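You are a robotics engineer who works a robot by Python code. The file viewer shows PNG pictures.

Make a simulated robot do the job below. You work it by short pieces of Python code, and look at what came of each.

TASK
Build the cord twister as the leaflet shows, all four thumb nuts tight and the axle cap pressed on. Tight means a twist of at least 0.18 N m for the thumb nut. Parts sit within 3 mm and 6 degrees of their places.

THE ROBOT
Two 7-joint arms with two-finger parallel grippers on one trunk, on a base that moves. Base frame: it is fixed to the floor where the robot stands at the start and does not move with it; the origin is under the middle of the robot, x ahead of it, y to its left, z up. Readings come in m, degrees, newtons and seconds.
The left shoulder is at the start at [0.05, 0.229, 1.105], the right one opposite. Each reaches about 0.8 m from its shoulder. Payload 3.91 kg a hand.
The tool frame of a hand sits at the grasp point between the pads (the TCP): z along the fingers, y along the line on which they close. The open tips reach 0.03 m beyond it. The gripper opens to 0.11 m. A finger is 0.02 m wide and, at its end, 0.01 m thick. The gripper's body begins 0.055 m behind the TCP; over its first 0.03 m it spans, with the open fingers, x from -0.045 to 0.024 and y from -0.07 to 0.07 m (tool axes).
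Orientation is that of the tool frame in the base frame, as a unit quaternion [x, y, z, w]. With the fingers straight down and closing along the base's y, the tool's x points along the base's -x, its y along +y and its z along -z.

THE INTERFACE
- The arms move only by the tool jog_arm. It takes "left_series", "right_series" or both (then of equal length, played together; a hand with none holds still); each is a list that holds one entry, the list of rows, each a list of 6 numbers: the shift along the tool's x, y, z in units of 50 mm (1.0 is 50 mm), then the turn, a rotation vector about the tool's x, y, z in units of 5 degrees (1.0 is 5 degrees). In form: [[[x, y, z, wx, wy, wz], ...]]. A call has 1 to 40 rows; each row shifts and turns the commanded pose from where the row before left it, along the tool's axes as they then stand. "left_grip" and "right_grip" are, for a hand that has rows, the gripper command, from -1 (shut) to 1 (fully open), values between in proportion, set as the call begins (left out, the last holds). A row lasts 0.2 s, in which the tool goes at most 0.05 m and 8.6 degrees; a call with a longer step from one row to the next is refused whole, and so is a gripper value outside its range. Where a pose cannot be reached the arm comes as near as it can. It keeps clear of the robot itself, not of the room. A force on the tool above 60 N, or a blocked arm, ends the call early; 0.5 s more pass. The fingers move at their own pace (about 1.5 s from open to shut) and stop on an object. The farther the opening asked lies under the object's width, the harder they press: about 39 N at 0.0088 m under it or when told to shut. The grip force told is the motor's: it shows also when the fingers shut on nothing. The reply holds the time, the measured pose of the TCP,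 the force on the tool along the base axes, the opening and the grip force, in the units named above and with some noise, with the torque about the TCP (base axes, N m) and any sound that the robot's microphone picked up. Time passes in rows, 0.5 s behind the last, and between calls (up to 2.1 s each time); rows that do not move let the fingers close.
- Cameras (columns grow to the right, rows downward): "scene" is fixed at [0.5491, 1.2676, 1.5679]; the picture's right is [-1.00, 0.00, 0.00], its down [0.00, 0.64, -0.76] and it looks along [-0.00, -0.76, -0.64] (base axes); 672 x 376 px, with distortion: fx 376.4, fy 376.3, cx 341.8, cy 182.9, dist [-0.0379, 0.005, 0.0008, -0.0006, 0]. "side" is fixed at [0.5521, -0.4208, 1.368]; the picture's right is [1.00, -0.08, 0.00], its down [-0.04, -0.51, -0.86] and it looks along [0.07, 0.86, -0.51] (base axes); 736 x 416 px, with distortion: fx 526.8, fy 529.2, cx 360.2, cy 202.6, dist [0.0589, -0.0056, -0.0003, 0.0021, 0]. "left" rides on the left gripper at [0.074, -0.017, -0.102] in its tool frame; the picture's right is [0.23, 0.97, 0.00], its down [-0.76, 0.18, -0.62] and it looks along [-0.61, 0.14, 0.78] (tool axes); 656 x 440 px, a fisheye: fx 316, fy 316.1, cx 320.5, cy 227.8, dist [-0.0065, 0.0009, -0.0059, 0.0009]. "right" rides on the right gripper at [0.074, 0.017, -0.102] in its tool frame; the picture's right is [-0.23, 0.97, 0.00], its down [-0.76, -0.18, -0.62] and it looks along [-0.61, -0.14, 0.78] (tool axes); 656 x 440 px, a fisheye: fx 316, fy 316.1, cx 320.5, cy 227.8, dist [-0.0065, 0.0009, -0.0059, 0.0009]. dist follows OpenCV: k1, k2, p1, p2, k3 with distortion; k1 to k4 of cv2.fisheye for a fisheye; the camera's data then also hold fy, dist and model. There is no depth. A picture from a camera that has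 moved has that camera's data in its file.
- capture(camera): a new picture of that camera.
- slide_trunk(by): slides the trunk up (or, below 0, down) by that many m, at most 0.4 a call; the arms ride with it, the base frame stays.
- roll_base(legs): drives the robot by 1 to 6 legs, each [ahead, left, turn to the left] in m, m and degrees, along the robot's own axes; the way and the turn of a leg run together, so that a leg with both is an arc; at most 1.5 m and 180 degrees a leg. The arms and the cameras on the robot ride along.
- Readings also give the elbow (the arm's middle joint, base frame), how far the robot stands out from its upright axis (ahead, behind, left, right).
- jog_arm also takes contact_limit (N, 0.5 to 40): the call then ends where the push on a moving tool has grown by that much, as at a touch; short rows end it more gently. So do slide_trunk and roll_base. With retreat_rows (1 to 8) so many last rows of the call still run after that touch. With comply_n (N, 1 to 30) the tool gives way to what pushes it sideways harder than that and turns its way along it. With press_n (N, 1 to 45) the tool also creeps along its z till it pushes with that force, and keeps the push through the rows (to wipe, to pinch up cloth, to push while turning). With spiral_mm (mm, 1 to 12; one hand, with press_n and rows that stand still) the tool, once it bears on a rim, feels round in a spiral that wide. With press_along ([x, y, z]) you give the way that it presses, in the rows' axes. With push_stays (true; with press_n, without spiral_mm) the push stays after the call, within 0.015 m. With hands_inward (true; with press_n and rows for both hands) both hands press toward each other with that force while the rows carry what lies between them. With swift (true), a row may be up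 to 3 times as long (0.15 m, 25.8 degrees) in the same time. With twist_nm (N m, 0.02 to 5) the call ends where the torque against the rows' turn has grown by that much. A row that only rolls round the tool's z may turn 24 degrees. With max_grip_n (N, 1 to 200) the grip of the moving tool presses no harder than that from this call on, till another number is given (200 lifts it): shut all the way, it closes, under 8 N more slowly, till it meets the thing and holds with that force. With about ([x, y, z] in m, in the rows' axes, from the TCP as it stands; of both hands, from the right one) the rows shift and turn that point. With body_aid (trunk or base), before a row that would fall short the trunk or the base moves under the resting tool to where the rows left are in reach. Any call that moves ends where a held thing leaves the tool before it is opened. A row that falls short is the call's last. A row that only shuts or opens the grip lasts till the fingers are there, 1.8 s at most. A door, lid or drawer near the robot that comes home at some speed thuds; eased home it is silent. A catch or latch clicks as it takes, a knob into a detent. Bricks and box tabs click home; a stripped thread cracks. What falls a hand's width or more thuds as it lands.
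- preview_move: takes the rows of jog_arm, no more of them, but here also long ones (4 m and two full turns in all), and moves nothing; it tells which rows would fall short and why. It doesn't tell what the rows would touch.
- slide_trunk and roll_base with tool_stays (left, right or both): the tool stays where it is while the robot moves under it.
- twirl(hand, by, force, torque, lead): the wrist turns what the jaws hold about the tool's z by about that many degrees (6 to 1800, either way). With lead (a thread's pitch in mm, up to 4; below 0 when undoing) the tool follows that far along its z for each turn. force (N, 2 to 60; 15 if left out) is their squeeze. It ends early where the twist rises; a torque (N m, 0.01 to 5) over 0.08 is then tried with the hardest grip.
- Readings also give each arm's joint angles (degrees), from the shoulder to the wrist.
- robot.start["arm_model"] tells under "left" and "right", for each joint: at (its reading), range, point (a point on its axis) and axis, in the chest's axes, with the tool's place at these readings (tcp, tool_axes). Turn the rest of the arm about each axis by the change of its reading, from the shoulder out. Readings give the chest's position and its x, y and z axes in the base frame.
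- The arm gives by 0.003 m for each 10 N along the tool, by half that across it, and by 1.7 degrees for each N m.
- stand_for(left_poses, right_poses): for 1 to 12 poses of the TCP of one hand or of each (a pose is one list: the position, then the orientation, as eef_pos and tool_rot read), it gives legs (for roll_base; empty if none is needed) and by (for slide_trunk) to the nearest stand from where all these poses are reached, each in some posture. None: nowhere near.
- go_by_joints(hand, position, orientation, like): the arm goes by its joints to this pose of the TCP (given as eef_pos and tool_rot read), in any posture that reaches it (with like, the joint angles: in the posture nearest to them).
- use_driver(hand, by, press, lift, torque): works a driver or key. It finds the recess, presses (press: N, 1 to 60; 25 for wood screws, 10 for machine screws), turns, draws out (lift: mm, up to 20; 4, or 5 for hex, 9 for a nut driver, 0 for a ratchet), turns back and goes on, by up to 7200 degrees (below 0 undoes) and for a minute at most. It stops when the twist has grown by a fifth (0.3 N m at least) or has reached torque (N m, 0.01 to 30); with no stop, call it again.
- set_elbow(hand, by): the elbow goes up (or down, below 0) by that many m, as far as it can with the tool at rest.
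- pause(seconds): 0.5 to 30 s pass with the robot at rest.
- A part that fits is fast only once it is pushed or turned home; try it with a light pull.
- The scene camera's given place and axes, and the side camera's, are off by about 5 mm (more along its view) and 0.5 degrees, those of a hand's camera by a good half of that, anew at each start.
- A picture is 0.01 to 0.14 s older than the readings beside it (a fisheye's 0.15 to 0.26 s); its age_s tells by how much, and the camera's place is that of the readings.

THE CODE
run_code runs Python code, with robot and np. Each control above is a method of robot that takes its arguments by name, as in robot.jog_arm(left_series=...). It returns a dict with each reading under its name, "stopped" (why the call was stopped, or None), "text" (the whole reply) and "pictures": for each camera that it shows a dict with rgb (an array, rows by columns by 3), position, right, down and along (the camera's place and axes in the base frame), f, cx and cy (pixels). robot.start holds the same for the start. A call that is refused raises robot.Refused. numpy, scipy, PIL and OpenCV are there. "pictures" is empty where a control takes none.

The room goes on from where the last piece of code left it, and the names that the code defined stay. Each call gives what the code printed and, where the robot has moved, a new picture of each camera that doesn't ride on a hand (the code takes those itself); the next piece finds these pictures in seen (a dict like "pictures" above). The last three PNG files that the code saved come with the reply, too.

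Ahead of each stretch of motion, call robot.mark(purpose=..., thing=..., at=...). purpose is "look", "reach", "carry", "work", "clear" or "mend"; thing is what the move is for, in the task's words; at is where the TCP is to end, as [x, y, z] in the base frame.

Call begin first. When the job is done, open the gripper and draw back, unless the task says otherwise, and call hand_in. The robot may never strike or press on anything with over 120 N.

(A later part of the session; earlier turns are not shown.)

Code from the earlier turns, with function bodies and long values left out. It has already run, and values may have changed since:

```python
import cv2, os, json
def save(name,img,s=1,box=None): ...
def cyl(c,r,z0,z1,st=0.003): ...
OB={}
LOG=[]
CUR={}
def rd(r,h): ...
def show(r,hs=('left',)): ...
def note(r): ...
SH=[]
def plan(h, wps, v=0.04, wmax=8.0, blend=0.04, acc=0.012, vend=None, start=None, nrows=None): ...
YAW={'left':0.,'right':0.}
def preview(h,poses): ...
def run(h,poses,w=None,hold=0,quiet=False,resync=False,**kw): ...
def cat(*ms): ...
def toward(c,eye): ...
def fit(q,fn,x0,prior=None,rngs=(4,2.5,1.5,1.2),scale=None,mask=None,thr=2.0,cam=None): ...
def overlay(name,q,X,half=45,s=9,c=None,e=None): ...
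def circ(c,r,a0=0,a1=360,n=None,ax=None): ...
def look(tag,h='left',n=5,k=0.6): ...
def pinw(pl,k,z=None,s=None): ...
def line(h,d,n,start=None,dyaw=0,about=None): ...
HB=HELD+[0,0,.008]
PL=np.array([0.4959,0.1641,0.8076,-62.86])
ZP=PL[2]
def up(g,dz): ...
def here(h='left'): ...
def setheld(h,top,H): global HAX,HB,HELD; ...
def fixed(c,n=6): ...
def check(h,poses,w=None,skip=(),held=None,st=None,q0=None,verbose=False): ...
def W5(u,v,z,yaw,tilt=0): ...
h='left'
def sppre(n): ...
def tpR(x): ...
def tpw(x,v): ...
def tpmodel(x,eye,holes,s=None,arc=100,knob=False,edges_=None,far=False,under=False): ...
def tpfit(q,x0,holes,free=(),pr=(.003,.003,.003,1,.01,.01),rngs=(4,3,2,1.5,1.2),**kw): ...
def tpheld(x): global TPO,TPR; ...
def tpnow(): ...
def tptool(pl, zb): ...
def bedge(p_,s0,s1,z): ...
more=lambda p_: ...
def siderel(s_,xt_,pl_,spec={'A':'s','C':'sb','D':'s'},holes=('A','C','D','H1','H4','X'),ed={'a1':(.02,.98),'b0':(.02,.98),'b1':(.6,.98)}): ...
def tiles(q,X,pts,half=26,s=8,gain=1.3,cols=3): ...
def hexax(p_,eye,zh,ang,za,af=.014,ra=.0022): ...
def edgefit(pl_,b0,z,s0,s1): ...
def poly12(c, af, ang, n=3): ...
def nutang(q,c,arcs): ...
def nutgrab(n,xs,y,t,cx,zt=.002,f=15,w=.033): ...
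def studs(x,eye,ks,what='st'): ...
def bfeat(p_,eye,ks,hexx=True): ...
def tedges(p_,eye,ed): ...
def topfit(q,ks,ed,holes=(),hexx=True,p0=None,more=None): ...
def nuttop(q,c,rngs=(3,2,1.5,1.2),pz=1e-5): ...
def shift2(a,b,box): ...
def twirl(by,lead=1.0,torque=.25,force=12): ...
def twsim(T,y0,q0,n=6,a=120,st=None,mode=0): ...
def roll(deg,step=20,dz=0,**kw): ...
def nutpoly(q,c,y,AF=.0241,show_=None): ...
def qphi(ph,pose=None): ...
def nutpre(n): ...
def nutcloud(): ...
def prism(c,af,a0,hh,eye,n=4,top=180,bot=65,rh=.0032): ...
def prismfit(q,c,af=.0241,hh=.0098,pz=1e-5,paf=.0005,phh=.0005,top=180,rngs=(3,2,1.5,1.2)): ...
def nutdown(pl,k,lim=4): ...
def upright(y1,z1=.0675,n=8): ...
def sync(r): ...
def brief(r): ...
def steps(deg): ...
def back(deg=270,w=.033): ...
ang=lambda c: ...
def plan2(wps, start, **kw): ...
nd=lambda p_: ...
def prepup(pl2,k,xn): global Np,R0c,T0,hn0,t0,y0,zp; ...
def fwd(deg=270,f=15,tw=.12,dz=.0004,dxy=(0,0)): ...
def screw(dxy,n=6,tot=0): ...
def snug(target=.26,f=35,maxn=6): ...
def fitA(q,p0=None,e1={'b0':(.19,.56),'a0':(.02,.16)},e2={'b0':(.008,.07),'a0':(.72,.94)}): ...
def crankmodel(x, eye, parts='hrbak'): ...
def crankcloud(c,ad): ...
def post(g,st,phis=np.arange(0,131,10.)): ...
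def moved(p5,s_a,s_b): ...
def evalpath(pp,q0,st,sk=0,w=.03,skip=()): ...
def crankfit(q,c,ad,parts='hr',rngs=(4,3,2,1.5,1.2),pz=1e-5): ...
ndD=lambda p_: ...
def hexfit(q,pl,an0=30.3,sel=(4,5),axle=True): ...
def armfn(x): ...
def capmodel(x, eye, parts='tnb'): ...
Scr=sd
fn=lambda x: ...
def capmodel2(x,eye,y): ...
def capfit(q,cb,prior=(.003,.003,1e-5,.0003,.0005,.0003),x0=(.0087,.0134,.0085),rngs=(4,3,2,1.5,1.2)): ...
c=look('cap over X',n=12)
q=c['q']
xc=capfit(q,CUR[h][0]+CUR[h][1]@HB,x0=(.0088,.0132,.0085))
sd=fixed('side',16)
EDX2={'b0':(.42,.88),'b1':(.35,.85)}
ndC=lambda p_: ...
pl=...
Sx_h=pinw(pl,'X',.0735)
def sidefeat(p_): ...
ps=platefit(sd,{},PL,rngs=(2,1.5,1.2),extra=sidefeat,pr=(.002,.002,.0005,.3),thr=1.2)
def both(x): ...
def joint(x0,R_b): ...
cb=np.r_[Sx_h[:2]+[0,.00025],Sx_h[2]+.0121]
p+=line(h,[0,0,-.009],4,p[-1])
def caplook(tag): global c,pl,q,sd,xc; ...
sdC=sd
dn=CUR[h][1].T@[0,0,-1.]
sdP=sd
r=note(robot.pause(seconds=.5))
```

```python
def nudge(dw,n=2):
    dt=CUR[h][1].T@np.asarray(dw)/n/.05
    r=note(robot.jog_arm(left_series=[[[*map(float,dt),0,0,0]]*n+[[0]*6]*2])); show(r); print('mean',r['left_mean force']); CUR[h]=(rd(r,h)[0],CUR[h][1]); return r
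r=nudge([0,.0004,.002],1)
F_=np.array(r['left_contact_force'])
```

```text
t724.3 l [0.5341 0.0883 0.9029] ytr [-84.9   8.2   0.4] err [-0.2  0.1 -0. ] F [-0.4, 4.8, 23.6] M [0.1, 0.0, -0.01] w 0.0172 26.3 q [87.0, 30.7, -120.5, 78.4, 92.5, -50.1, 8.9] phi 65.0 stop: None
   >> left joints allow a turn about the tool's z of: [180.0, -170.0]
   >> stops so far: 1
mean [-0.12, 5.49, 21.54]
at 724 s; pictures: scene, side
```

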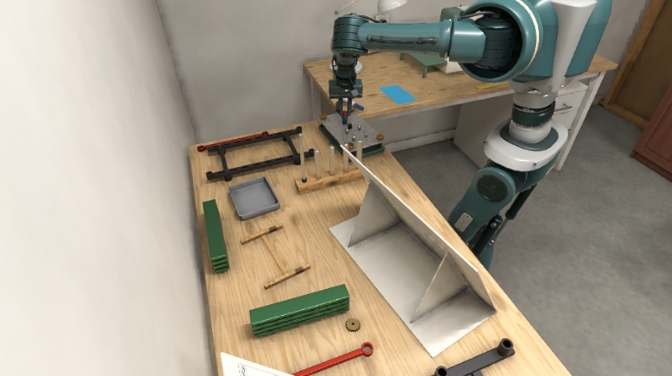

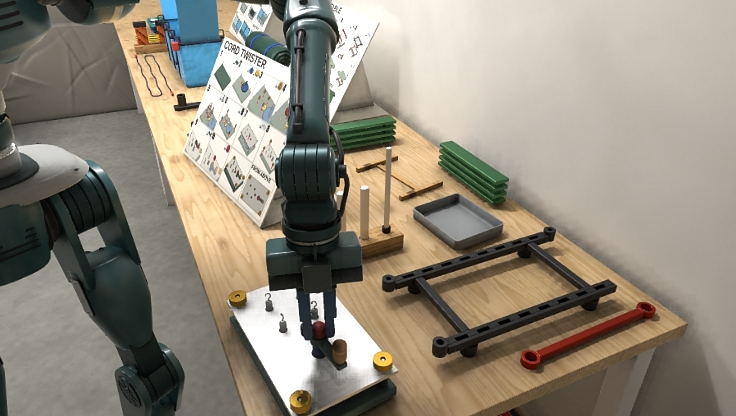

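```python
r=nudge([0,.0005,.0083],4)
sd=fixed('side',12); print('cap shift in side px',shift2(sdP,sd,(313,321,325,339)),'knob',shift2(sdP,sd,(331,340,350,368)),'nutC',shift2(sdP,sd,(370,348,398,376)))
save('a.png',np.hstack([overlay(None,s_,np.array([pinw(PL,'X',.064)]),half=(25,28),s=10,c=(327,342)) for s_ in (sdC,sdP,sd)]))
```

```text
t725.6 l [0.5342 0.0883 0.903 ] ytr [-84.9   8.    0.2] err [0.1 0.  0.1] F [1.1, 0.6, 6.6] M [-0.07, -0.04, 0.03] w 0.0172 26.8 q [87.1, 30.9, -120.4, 78.8, 92.4, -50.3, 9.0] phi 66.0 stop: None
   >> left joints allow a turn about the tool's z of: [180.0, -170.0]
   >> stops so far: 1
mean [-0.24, 0.28, 6.05]
cap shift in side px (array([-0.01, -0.01], dtype=float32), 0.999) knob (array([0.01, 0.01], dtype=float32), 1.0) nutC (array([0.02, 0.  ], dtype=float32), 1.0)
at 726 s; pictures: scene, side, a.png
```

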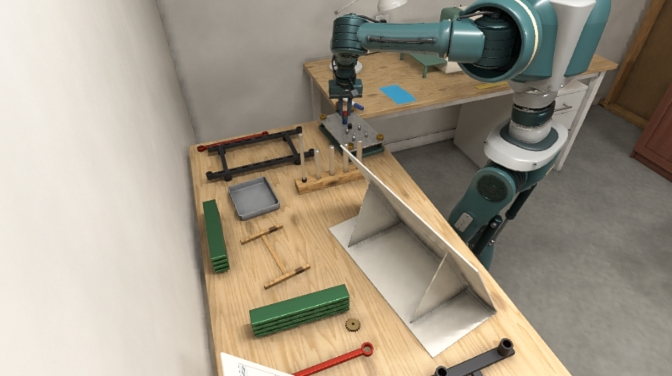

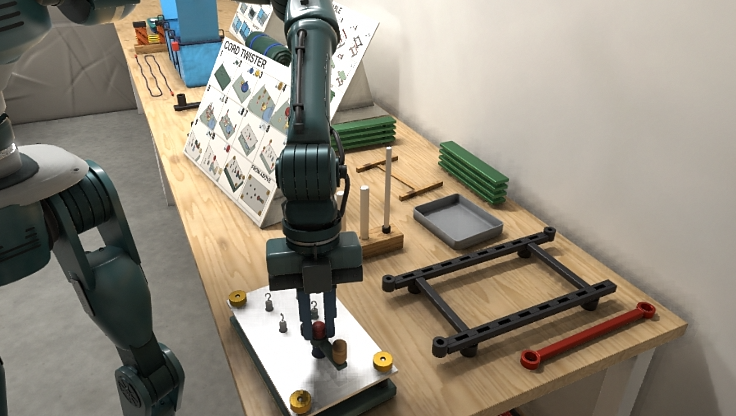

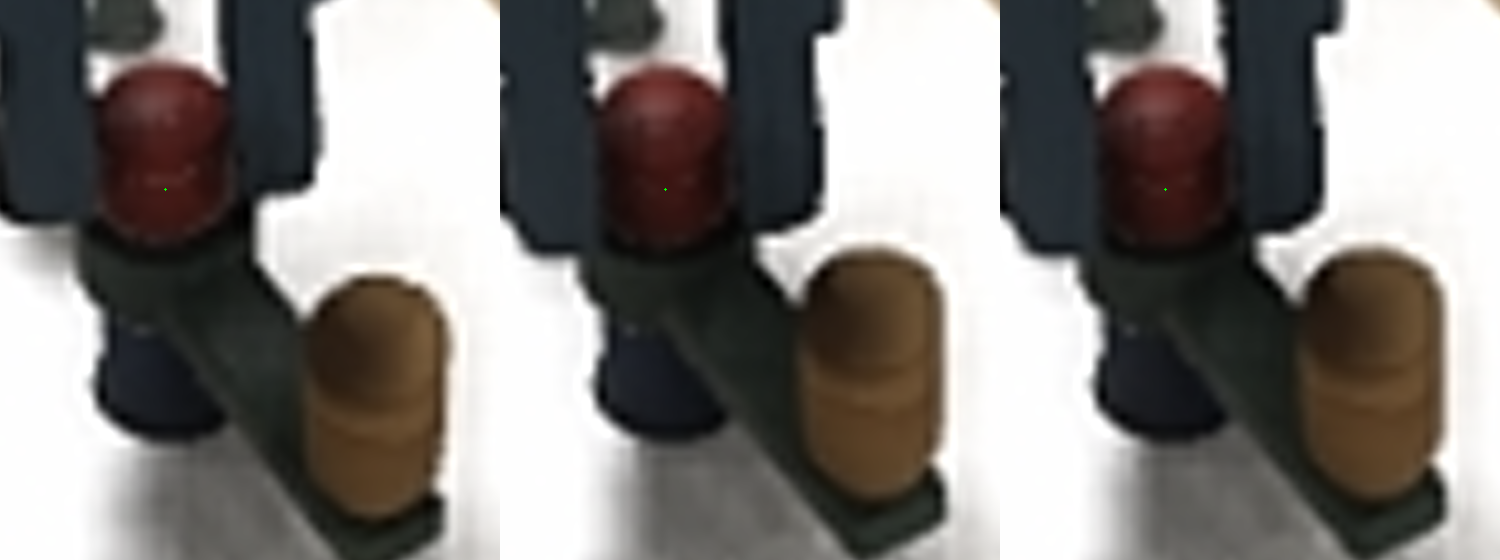

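```python
r=nudge([0,0,.0055],3)
sd=fixed('side',12); print('cap shift in side px',shift2(sdP,sd,(313,321,325,339)),'knob',shift2(sdP,sd,(331,340,350,368)),'nutC',shift2(sdP,sd,(370,348,398,376)))
save('a.png',np.hstack([overlay(None,s_,np.array([pinw(PL,'X',.064)]),half=(25,28),s=10,c=(327,342)) for s_ in (sdC,sdP,sd)]))
```

```text
t726.7 l [0.5342 0.0883 0.903 ] ytr [-84.9   8.1   0.4] err [0. 0. 0.] F [1.9, -2.2, -4.0] M [-0.07, -0.05, 0.01] w 0.0172 26.5 q [87.2, 31.0, -120.4, 79.1, 92.1, -50.4, 9.4] phi 67.0 stop: None
   >> left joints allow a turn about the tool's z of: [180.0, -170.0]
   >> stops so far: 1
mean [1.86, -2.62, -3.06]
cap shift in side px (array([-0.04, -0.04], dtype=float32), 0.998) knob (array([-0.02, -0.03], dtype=float32), 0.999) nutC (array([0.02, 0.  ], dtype=float32), 1.0)
at 727 s; pictures: scene, side, a.png
```

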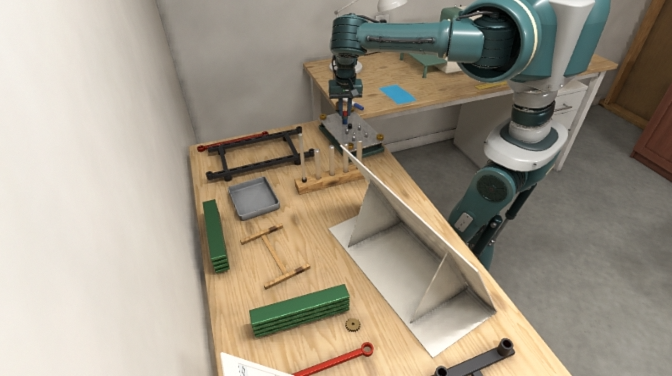

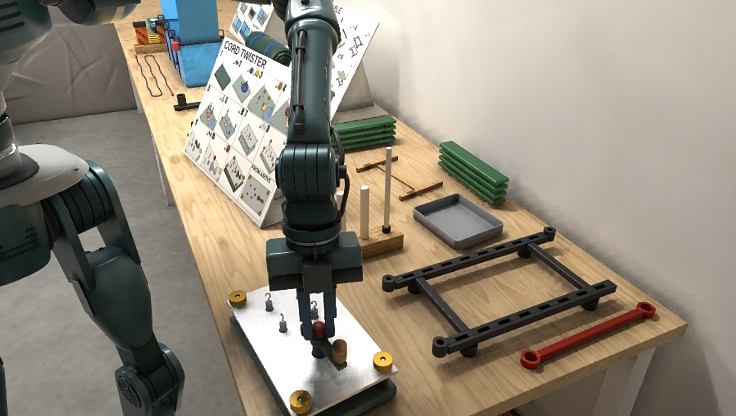

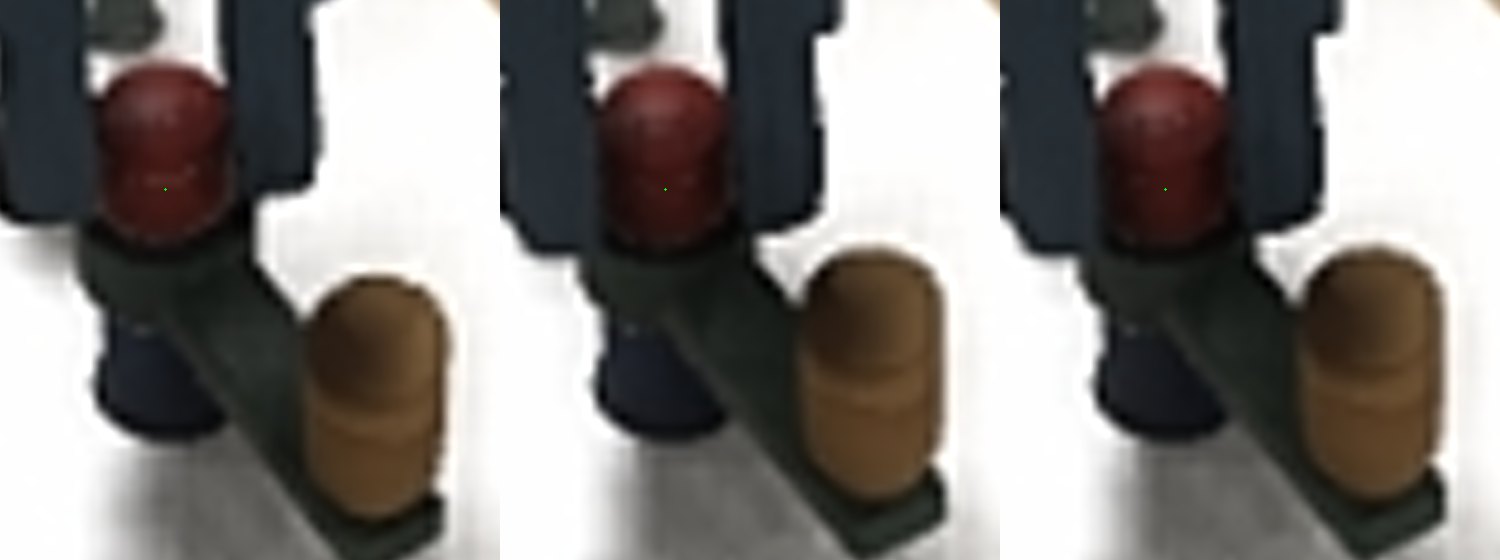

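```python
h0=here(); OB['cap']=cyl(pinw(PL,'X',0)[:2],.009,ZP+.064,ZP+.079)
eF=W5(.47,-.07,1.04,-70,5); P0_=(*CUR[h],YAW[h])
pp=plan(h,[up(h0,.07),eF],v=.03,blend=.04); check(h,pp,.05,skip=('cap','pinX','blue','crank')); preview(h,pp)
robot.mark(purpose='clear',thing='axle cap',at=[float(v_) for v_ in eF[:3]])
r=run(h,[P0_]*2+pp,w=.05,hold=2)
c=look('final',n=12); q=c['q']; save('a.png',cv2.resize(q['rgb'],None,fx=1.8,fy=1.8,interpolation=cv2.INTER_CUBIC))
sd=fixed('side',16); overlay('b.png',sd,np.array([pinw(PL,'X',.064)]),half=(100,80),s=6,c=(312,338))
print('cap',shift2(sdP,sd,(313,321,325,339)),'knob',shift2(sdP,sd,(331,340,350,368)),'nutC',shift2(sdP,sd,(370,348,398,376)))
```

```text
rows 8 hand [('carm', (18, 0)), ('wall', (506, 3))] arm 165 mm @0 joint 3 margin 27 @0 short 0.0 maxstep 8 end q [ 106.   35. -118.  102.   96.  -65.   40.]
preview: every row is in reach
t730.2 l [0.4625 0.1083 1.0413] ytr [-70.5   4.8  -0.2] err [-0.6  2.   1.3] F [-1.1, -0.1, 0.1] M [0.02, -0.02, 0.02] w 0.0498 0.0 q [105.8, 35.0, -117.9, 102.2, 96.3, -65.3, 38.7] phi 68.0 stop: None
   >> left joints allow a turn about the tool's z of: [210.0, -130.0]
   >> stops so far: 1
cap (array([-0.18, -0.21], dtype=float32), 0.896) knob (array([0.34, 0.56], dtype=float32), 0.955) nutC (array([ 0.15, -0.09], dtype=float32), 0.975)
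at 730 s; pictures: scene, side, a.png, b.png
```

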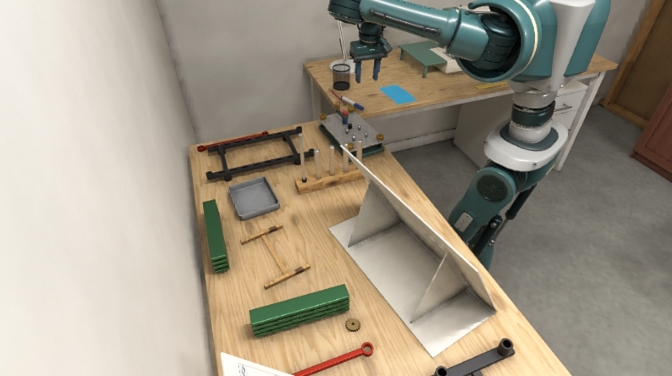

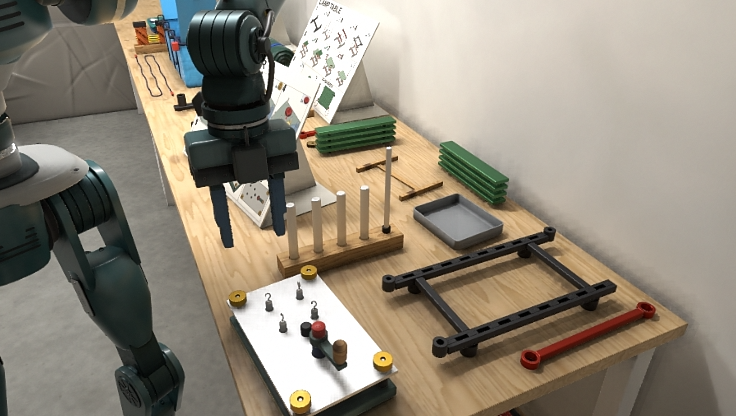

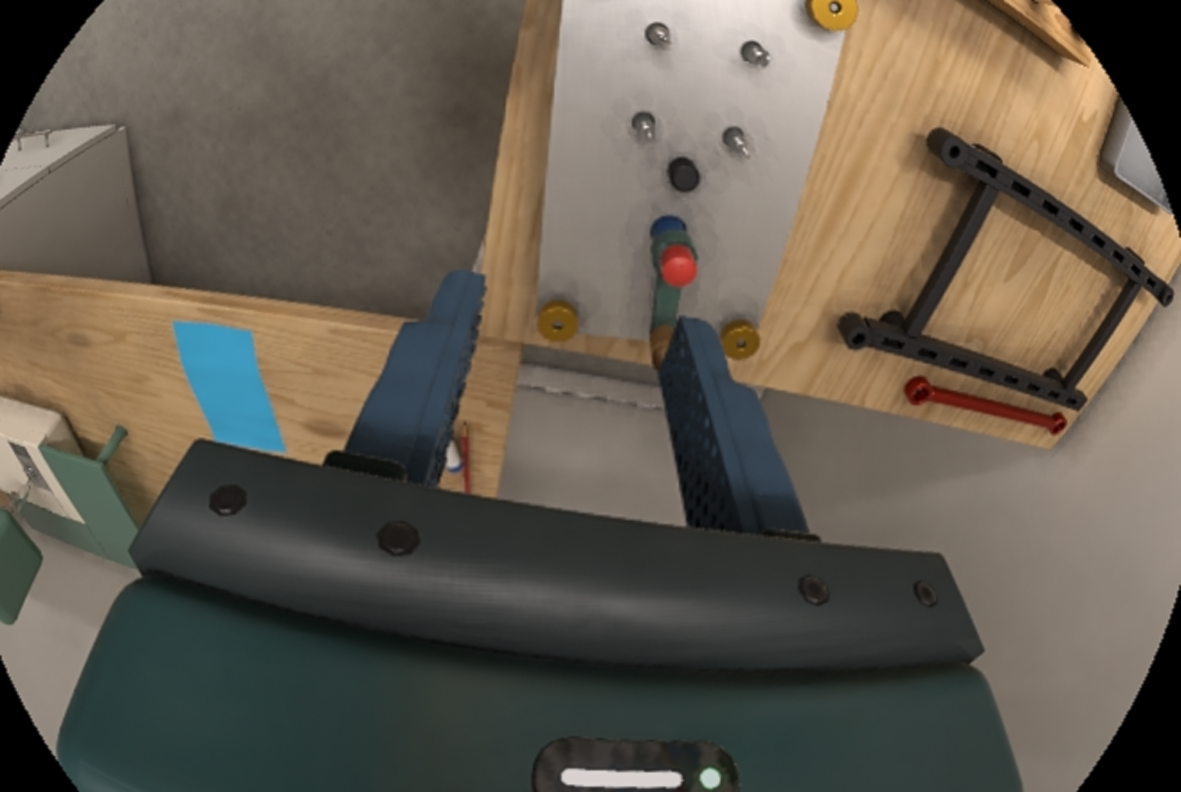

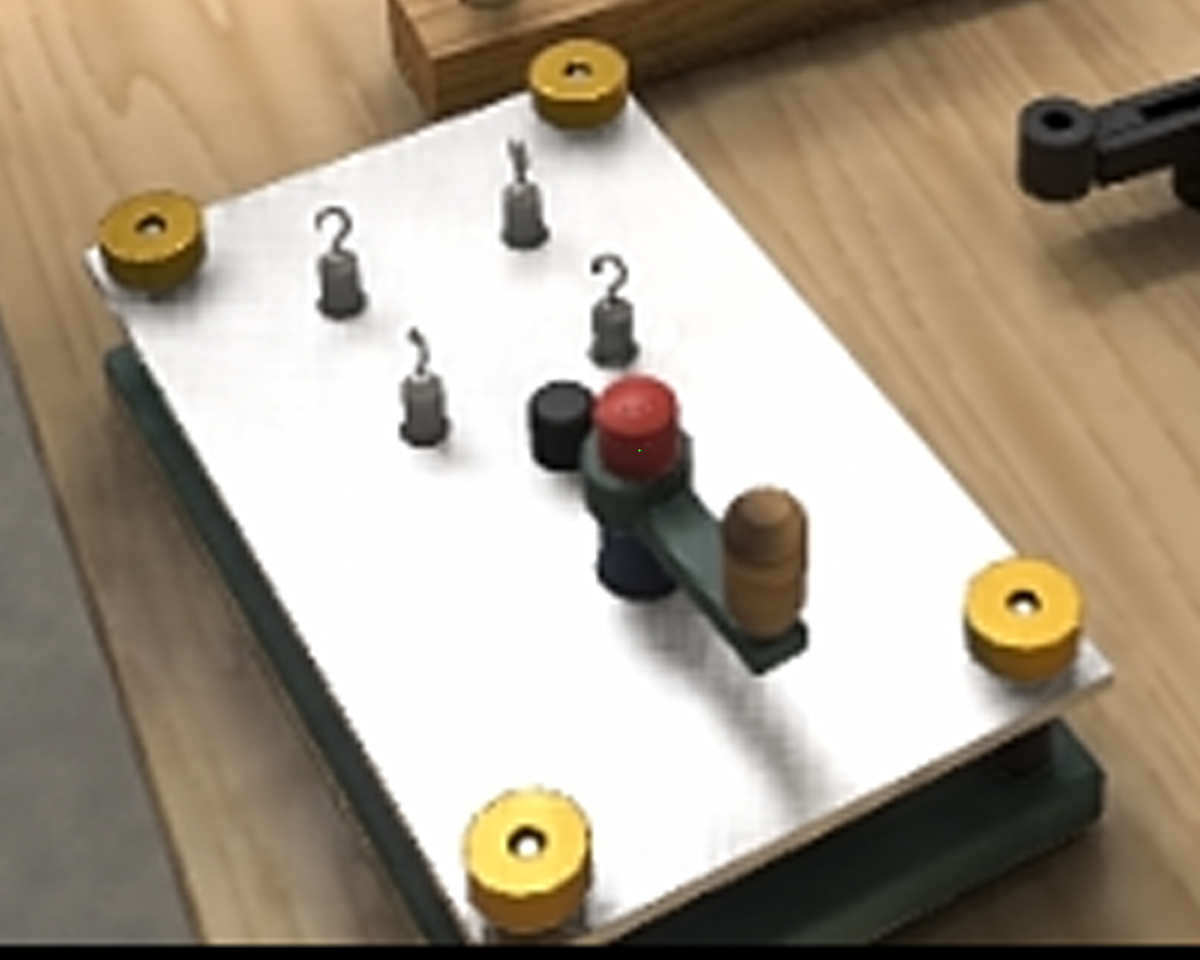

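```python
for k_ in 'ABCD':
    c_=pinw(ps,k_,.045); an=toward(c_,sd['position'])
    fn=lambda x:cat(circ([c_[0],c_[1],x[0]-.0003],.0124,an+120,an+240,12),circ([c_[0],c_[1],x[0]-.0098],.0124,an-55,an+55,12))
    x=fit(sd,fn,[c_[2]],prior=[.003],rngs=(2,1.5,1.2),thr=1.2); print(k_,'nut top over base %.1f mm'%((x[0]-ps[2])*1000))
s0=robot.start['pictures']; sc=fixed('scene',8)
save('a.png',np.vstack([np.hstack([cv2.resize(s0['side']['rgb'],(736,416)),sd['rgb'].astype(np.uint8)]),np.hstack([cv2.resize(s0['scene']['rgb'],(736,416)),cv2.resize(sc['rgb'].astype(np.uint8),(736,416))])]))
best=[p for p in SH if p.get('tag') in ('nut2 upright',)]
save('b.png',cv2.resize(np.ascontiguousarray(Scr['rgb'][30:235,175:335]).astype(np.uint8),None,fx=5,fy=5,interpolation=cv2.INTER_CUBIC))
print([l for L_ in LOG for l in L_.get('text','').split('\n') if l.startswith('heard')])
```

```text
A nut top over base 44.8 mm
B nut top over base 44.6 mm
C nut top over base 45.2 mm
D nut top over base 44.8 mm
['heard: snap']
at 730 s; pictures: a.png, b.png
```

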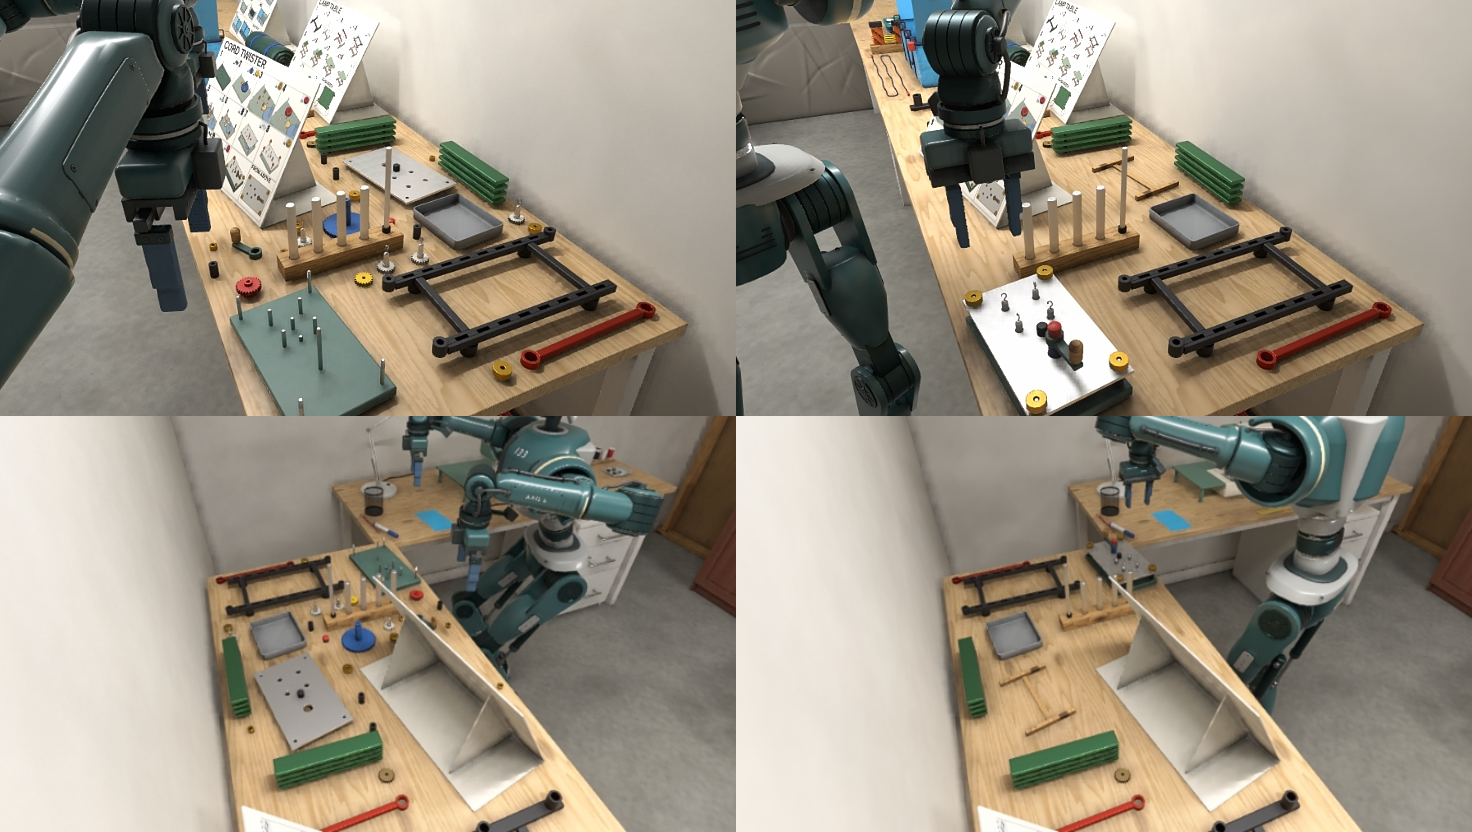

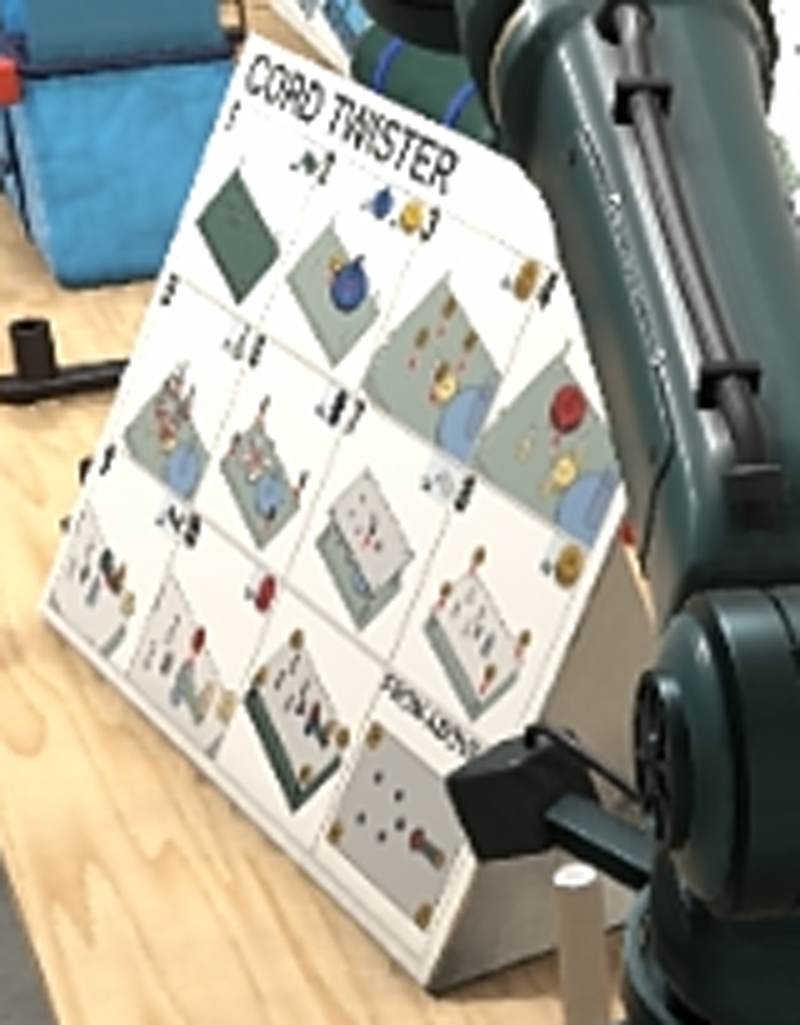

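Request:
hand_in()

```text
Handed in.
```

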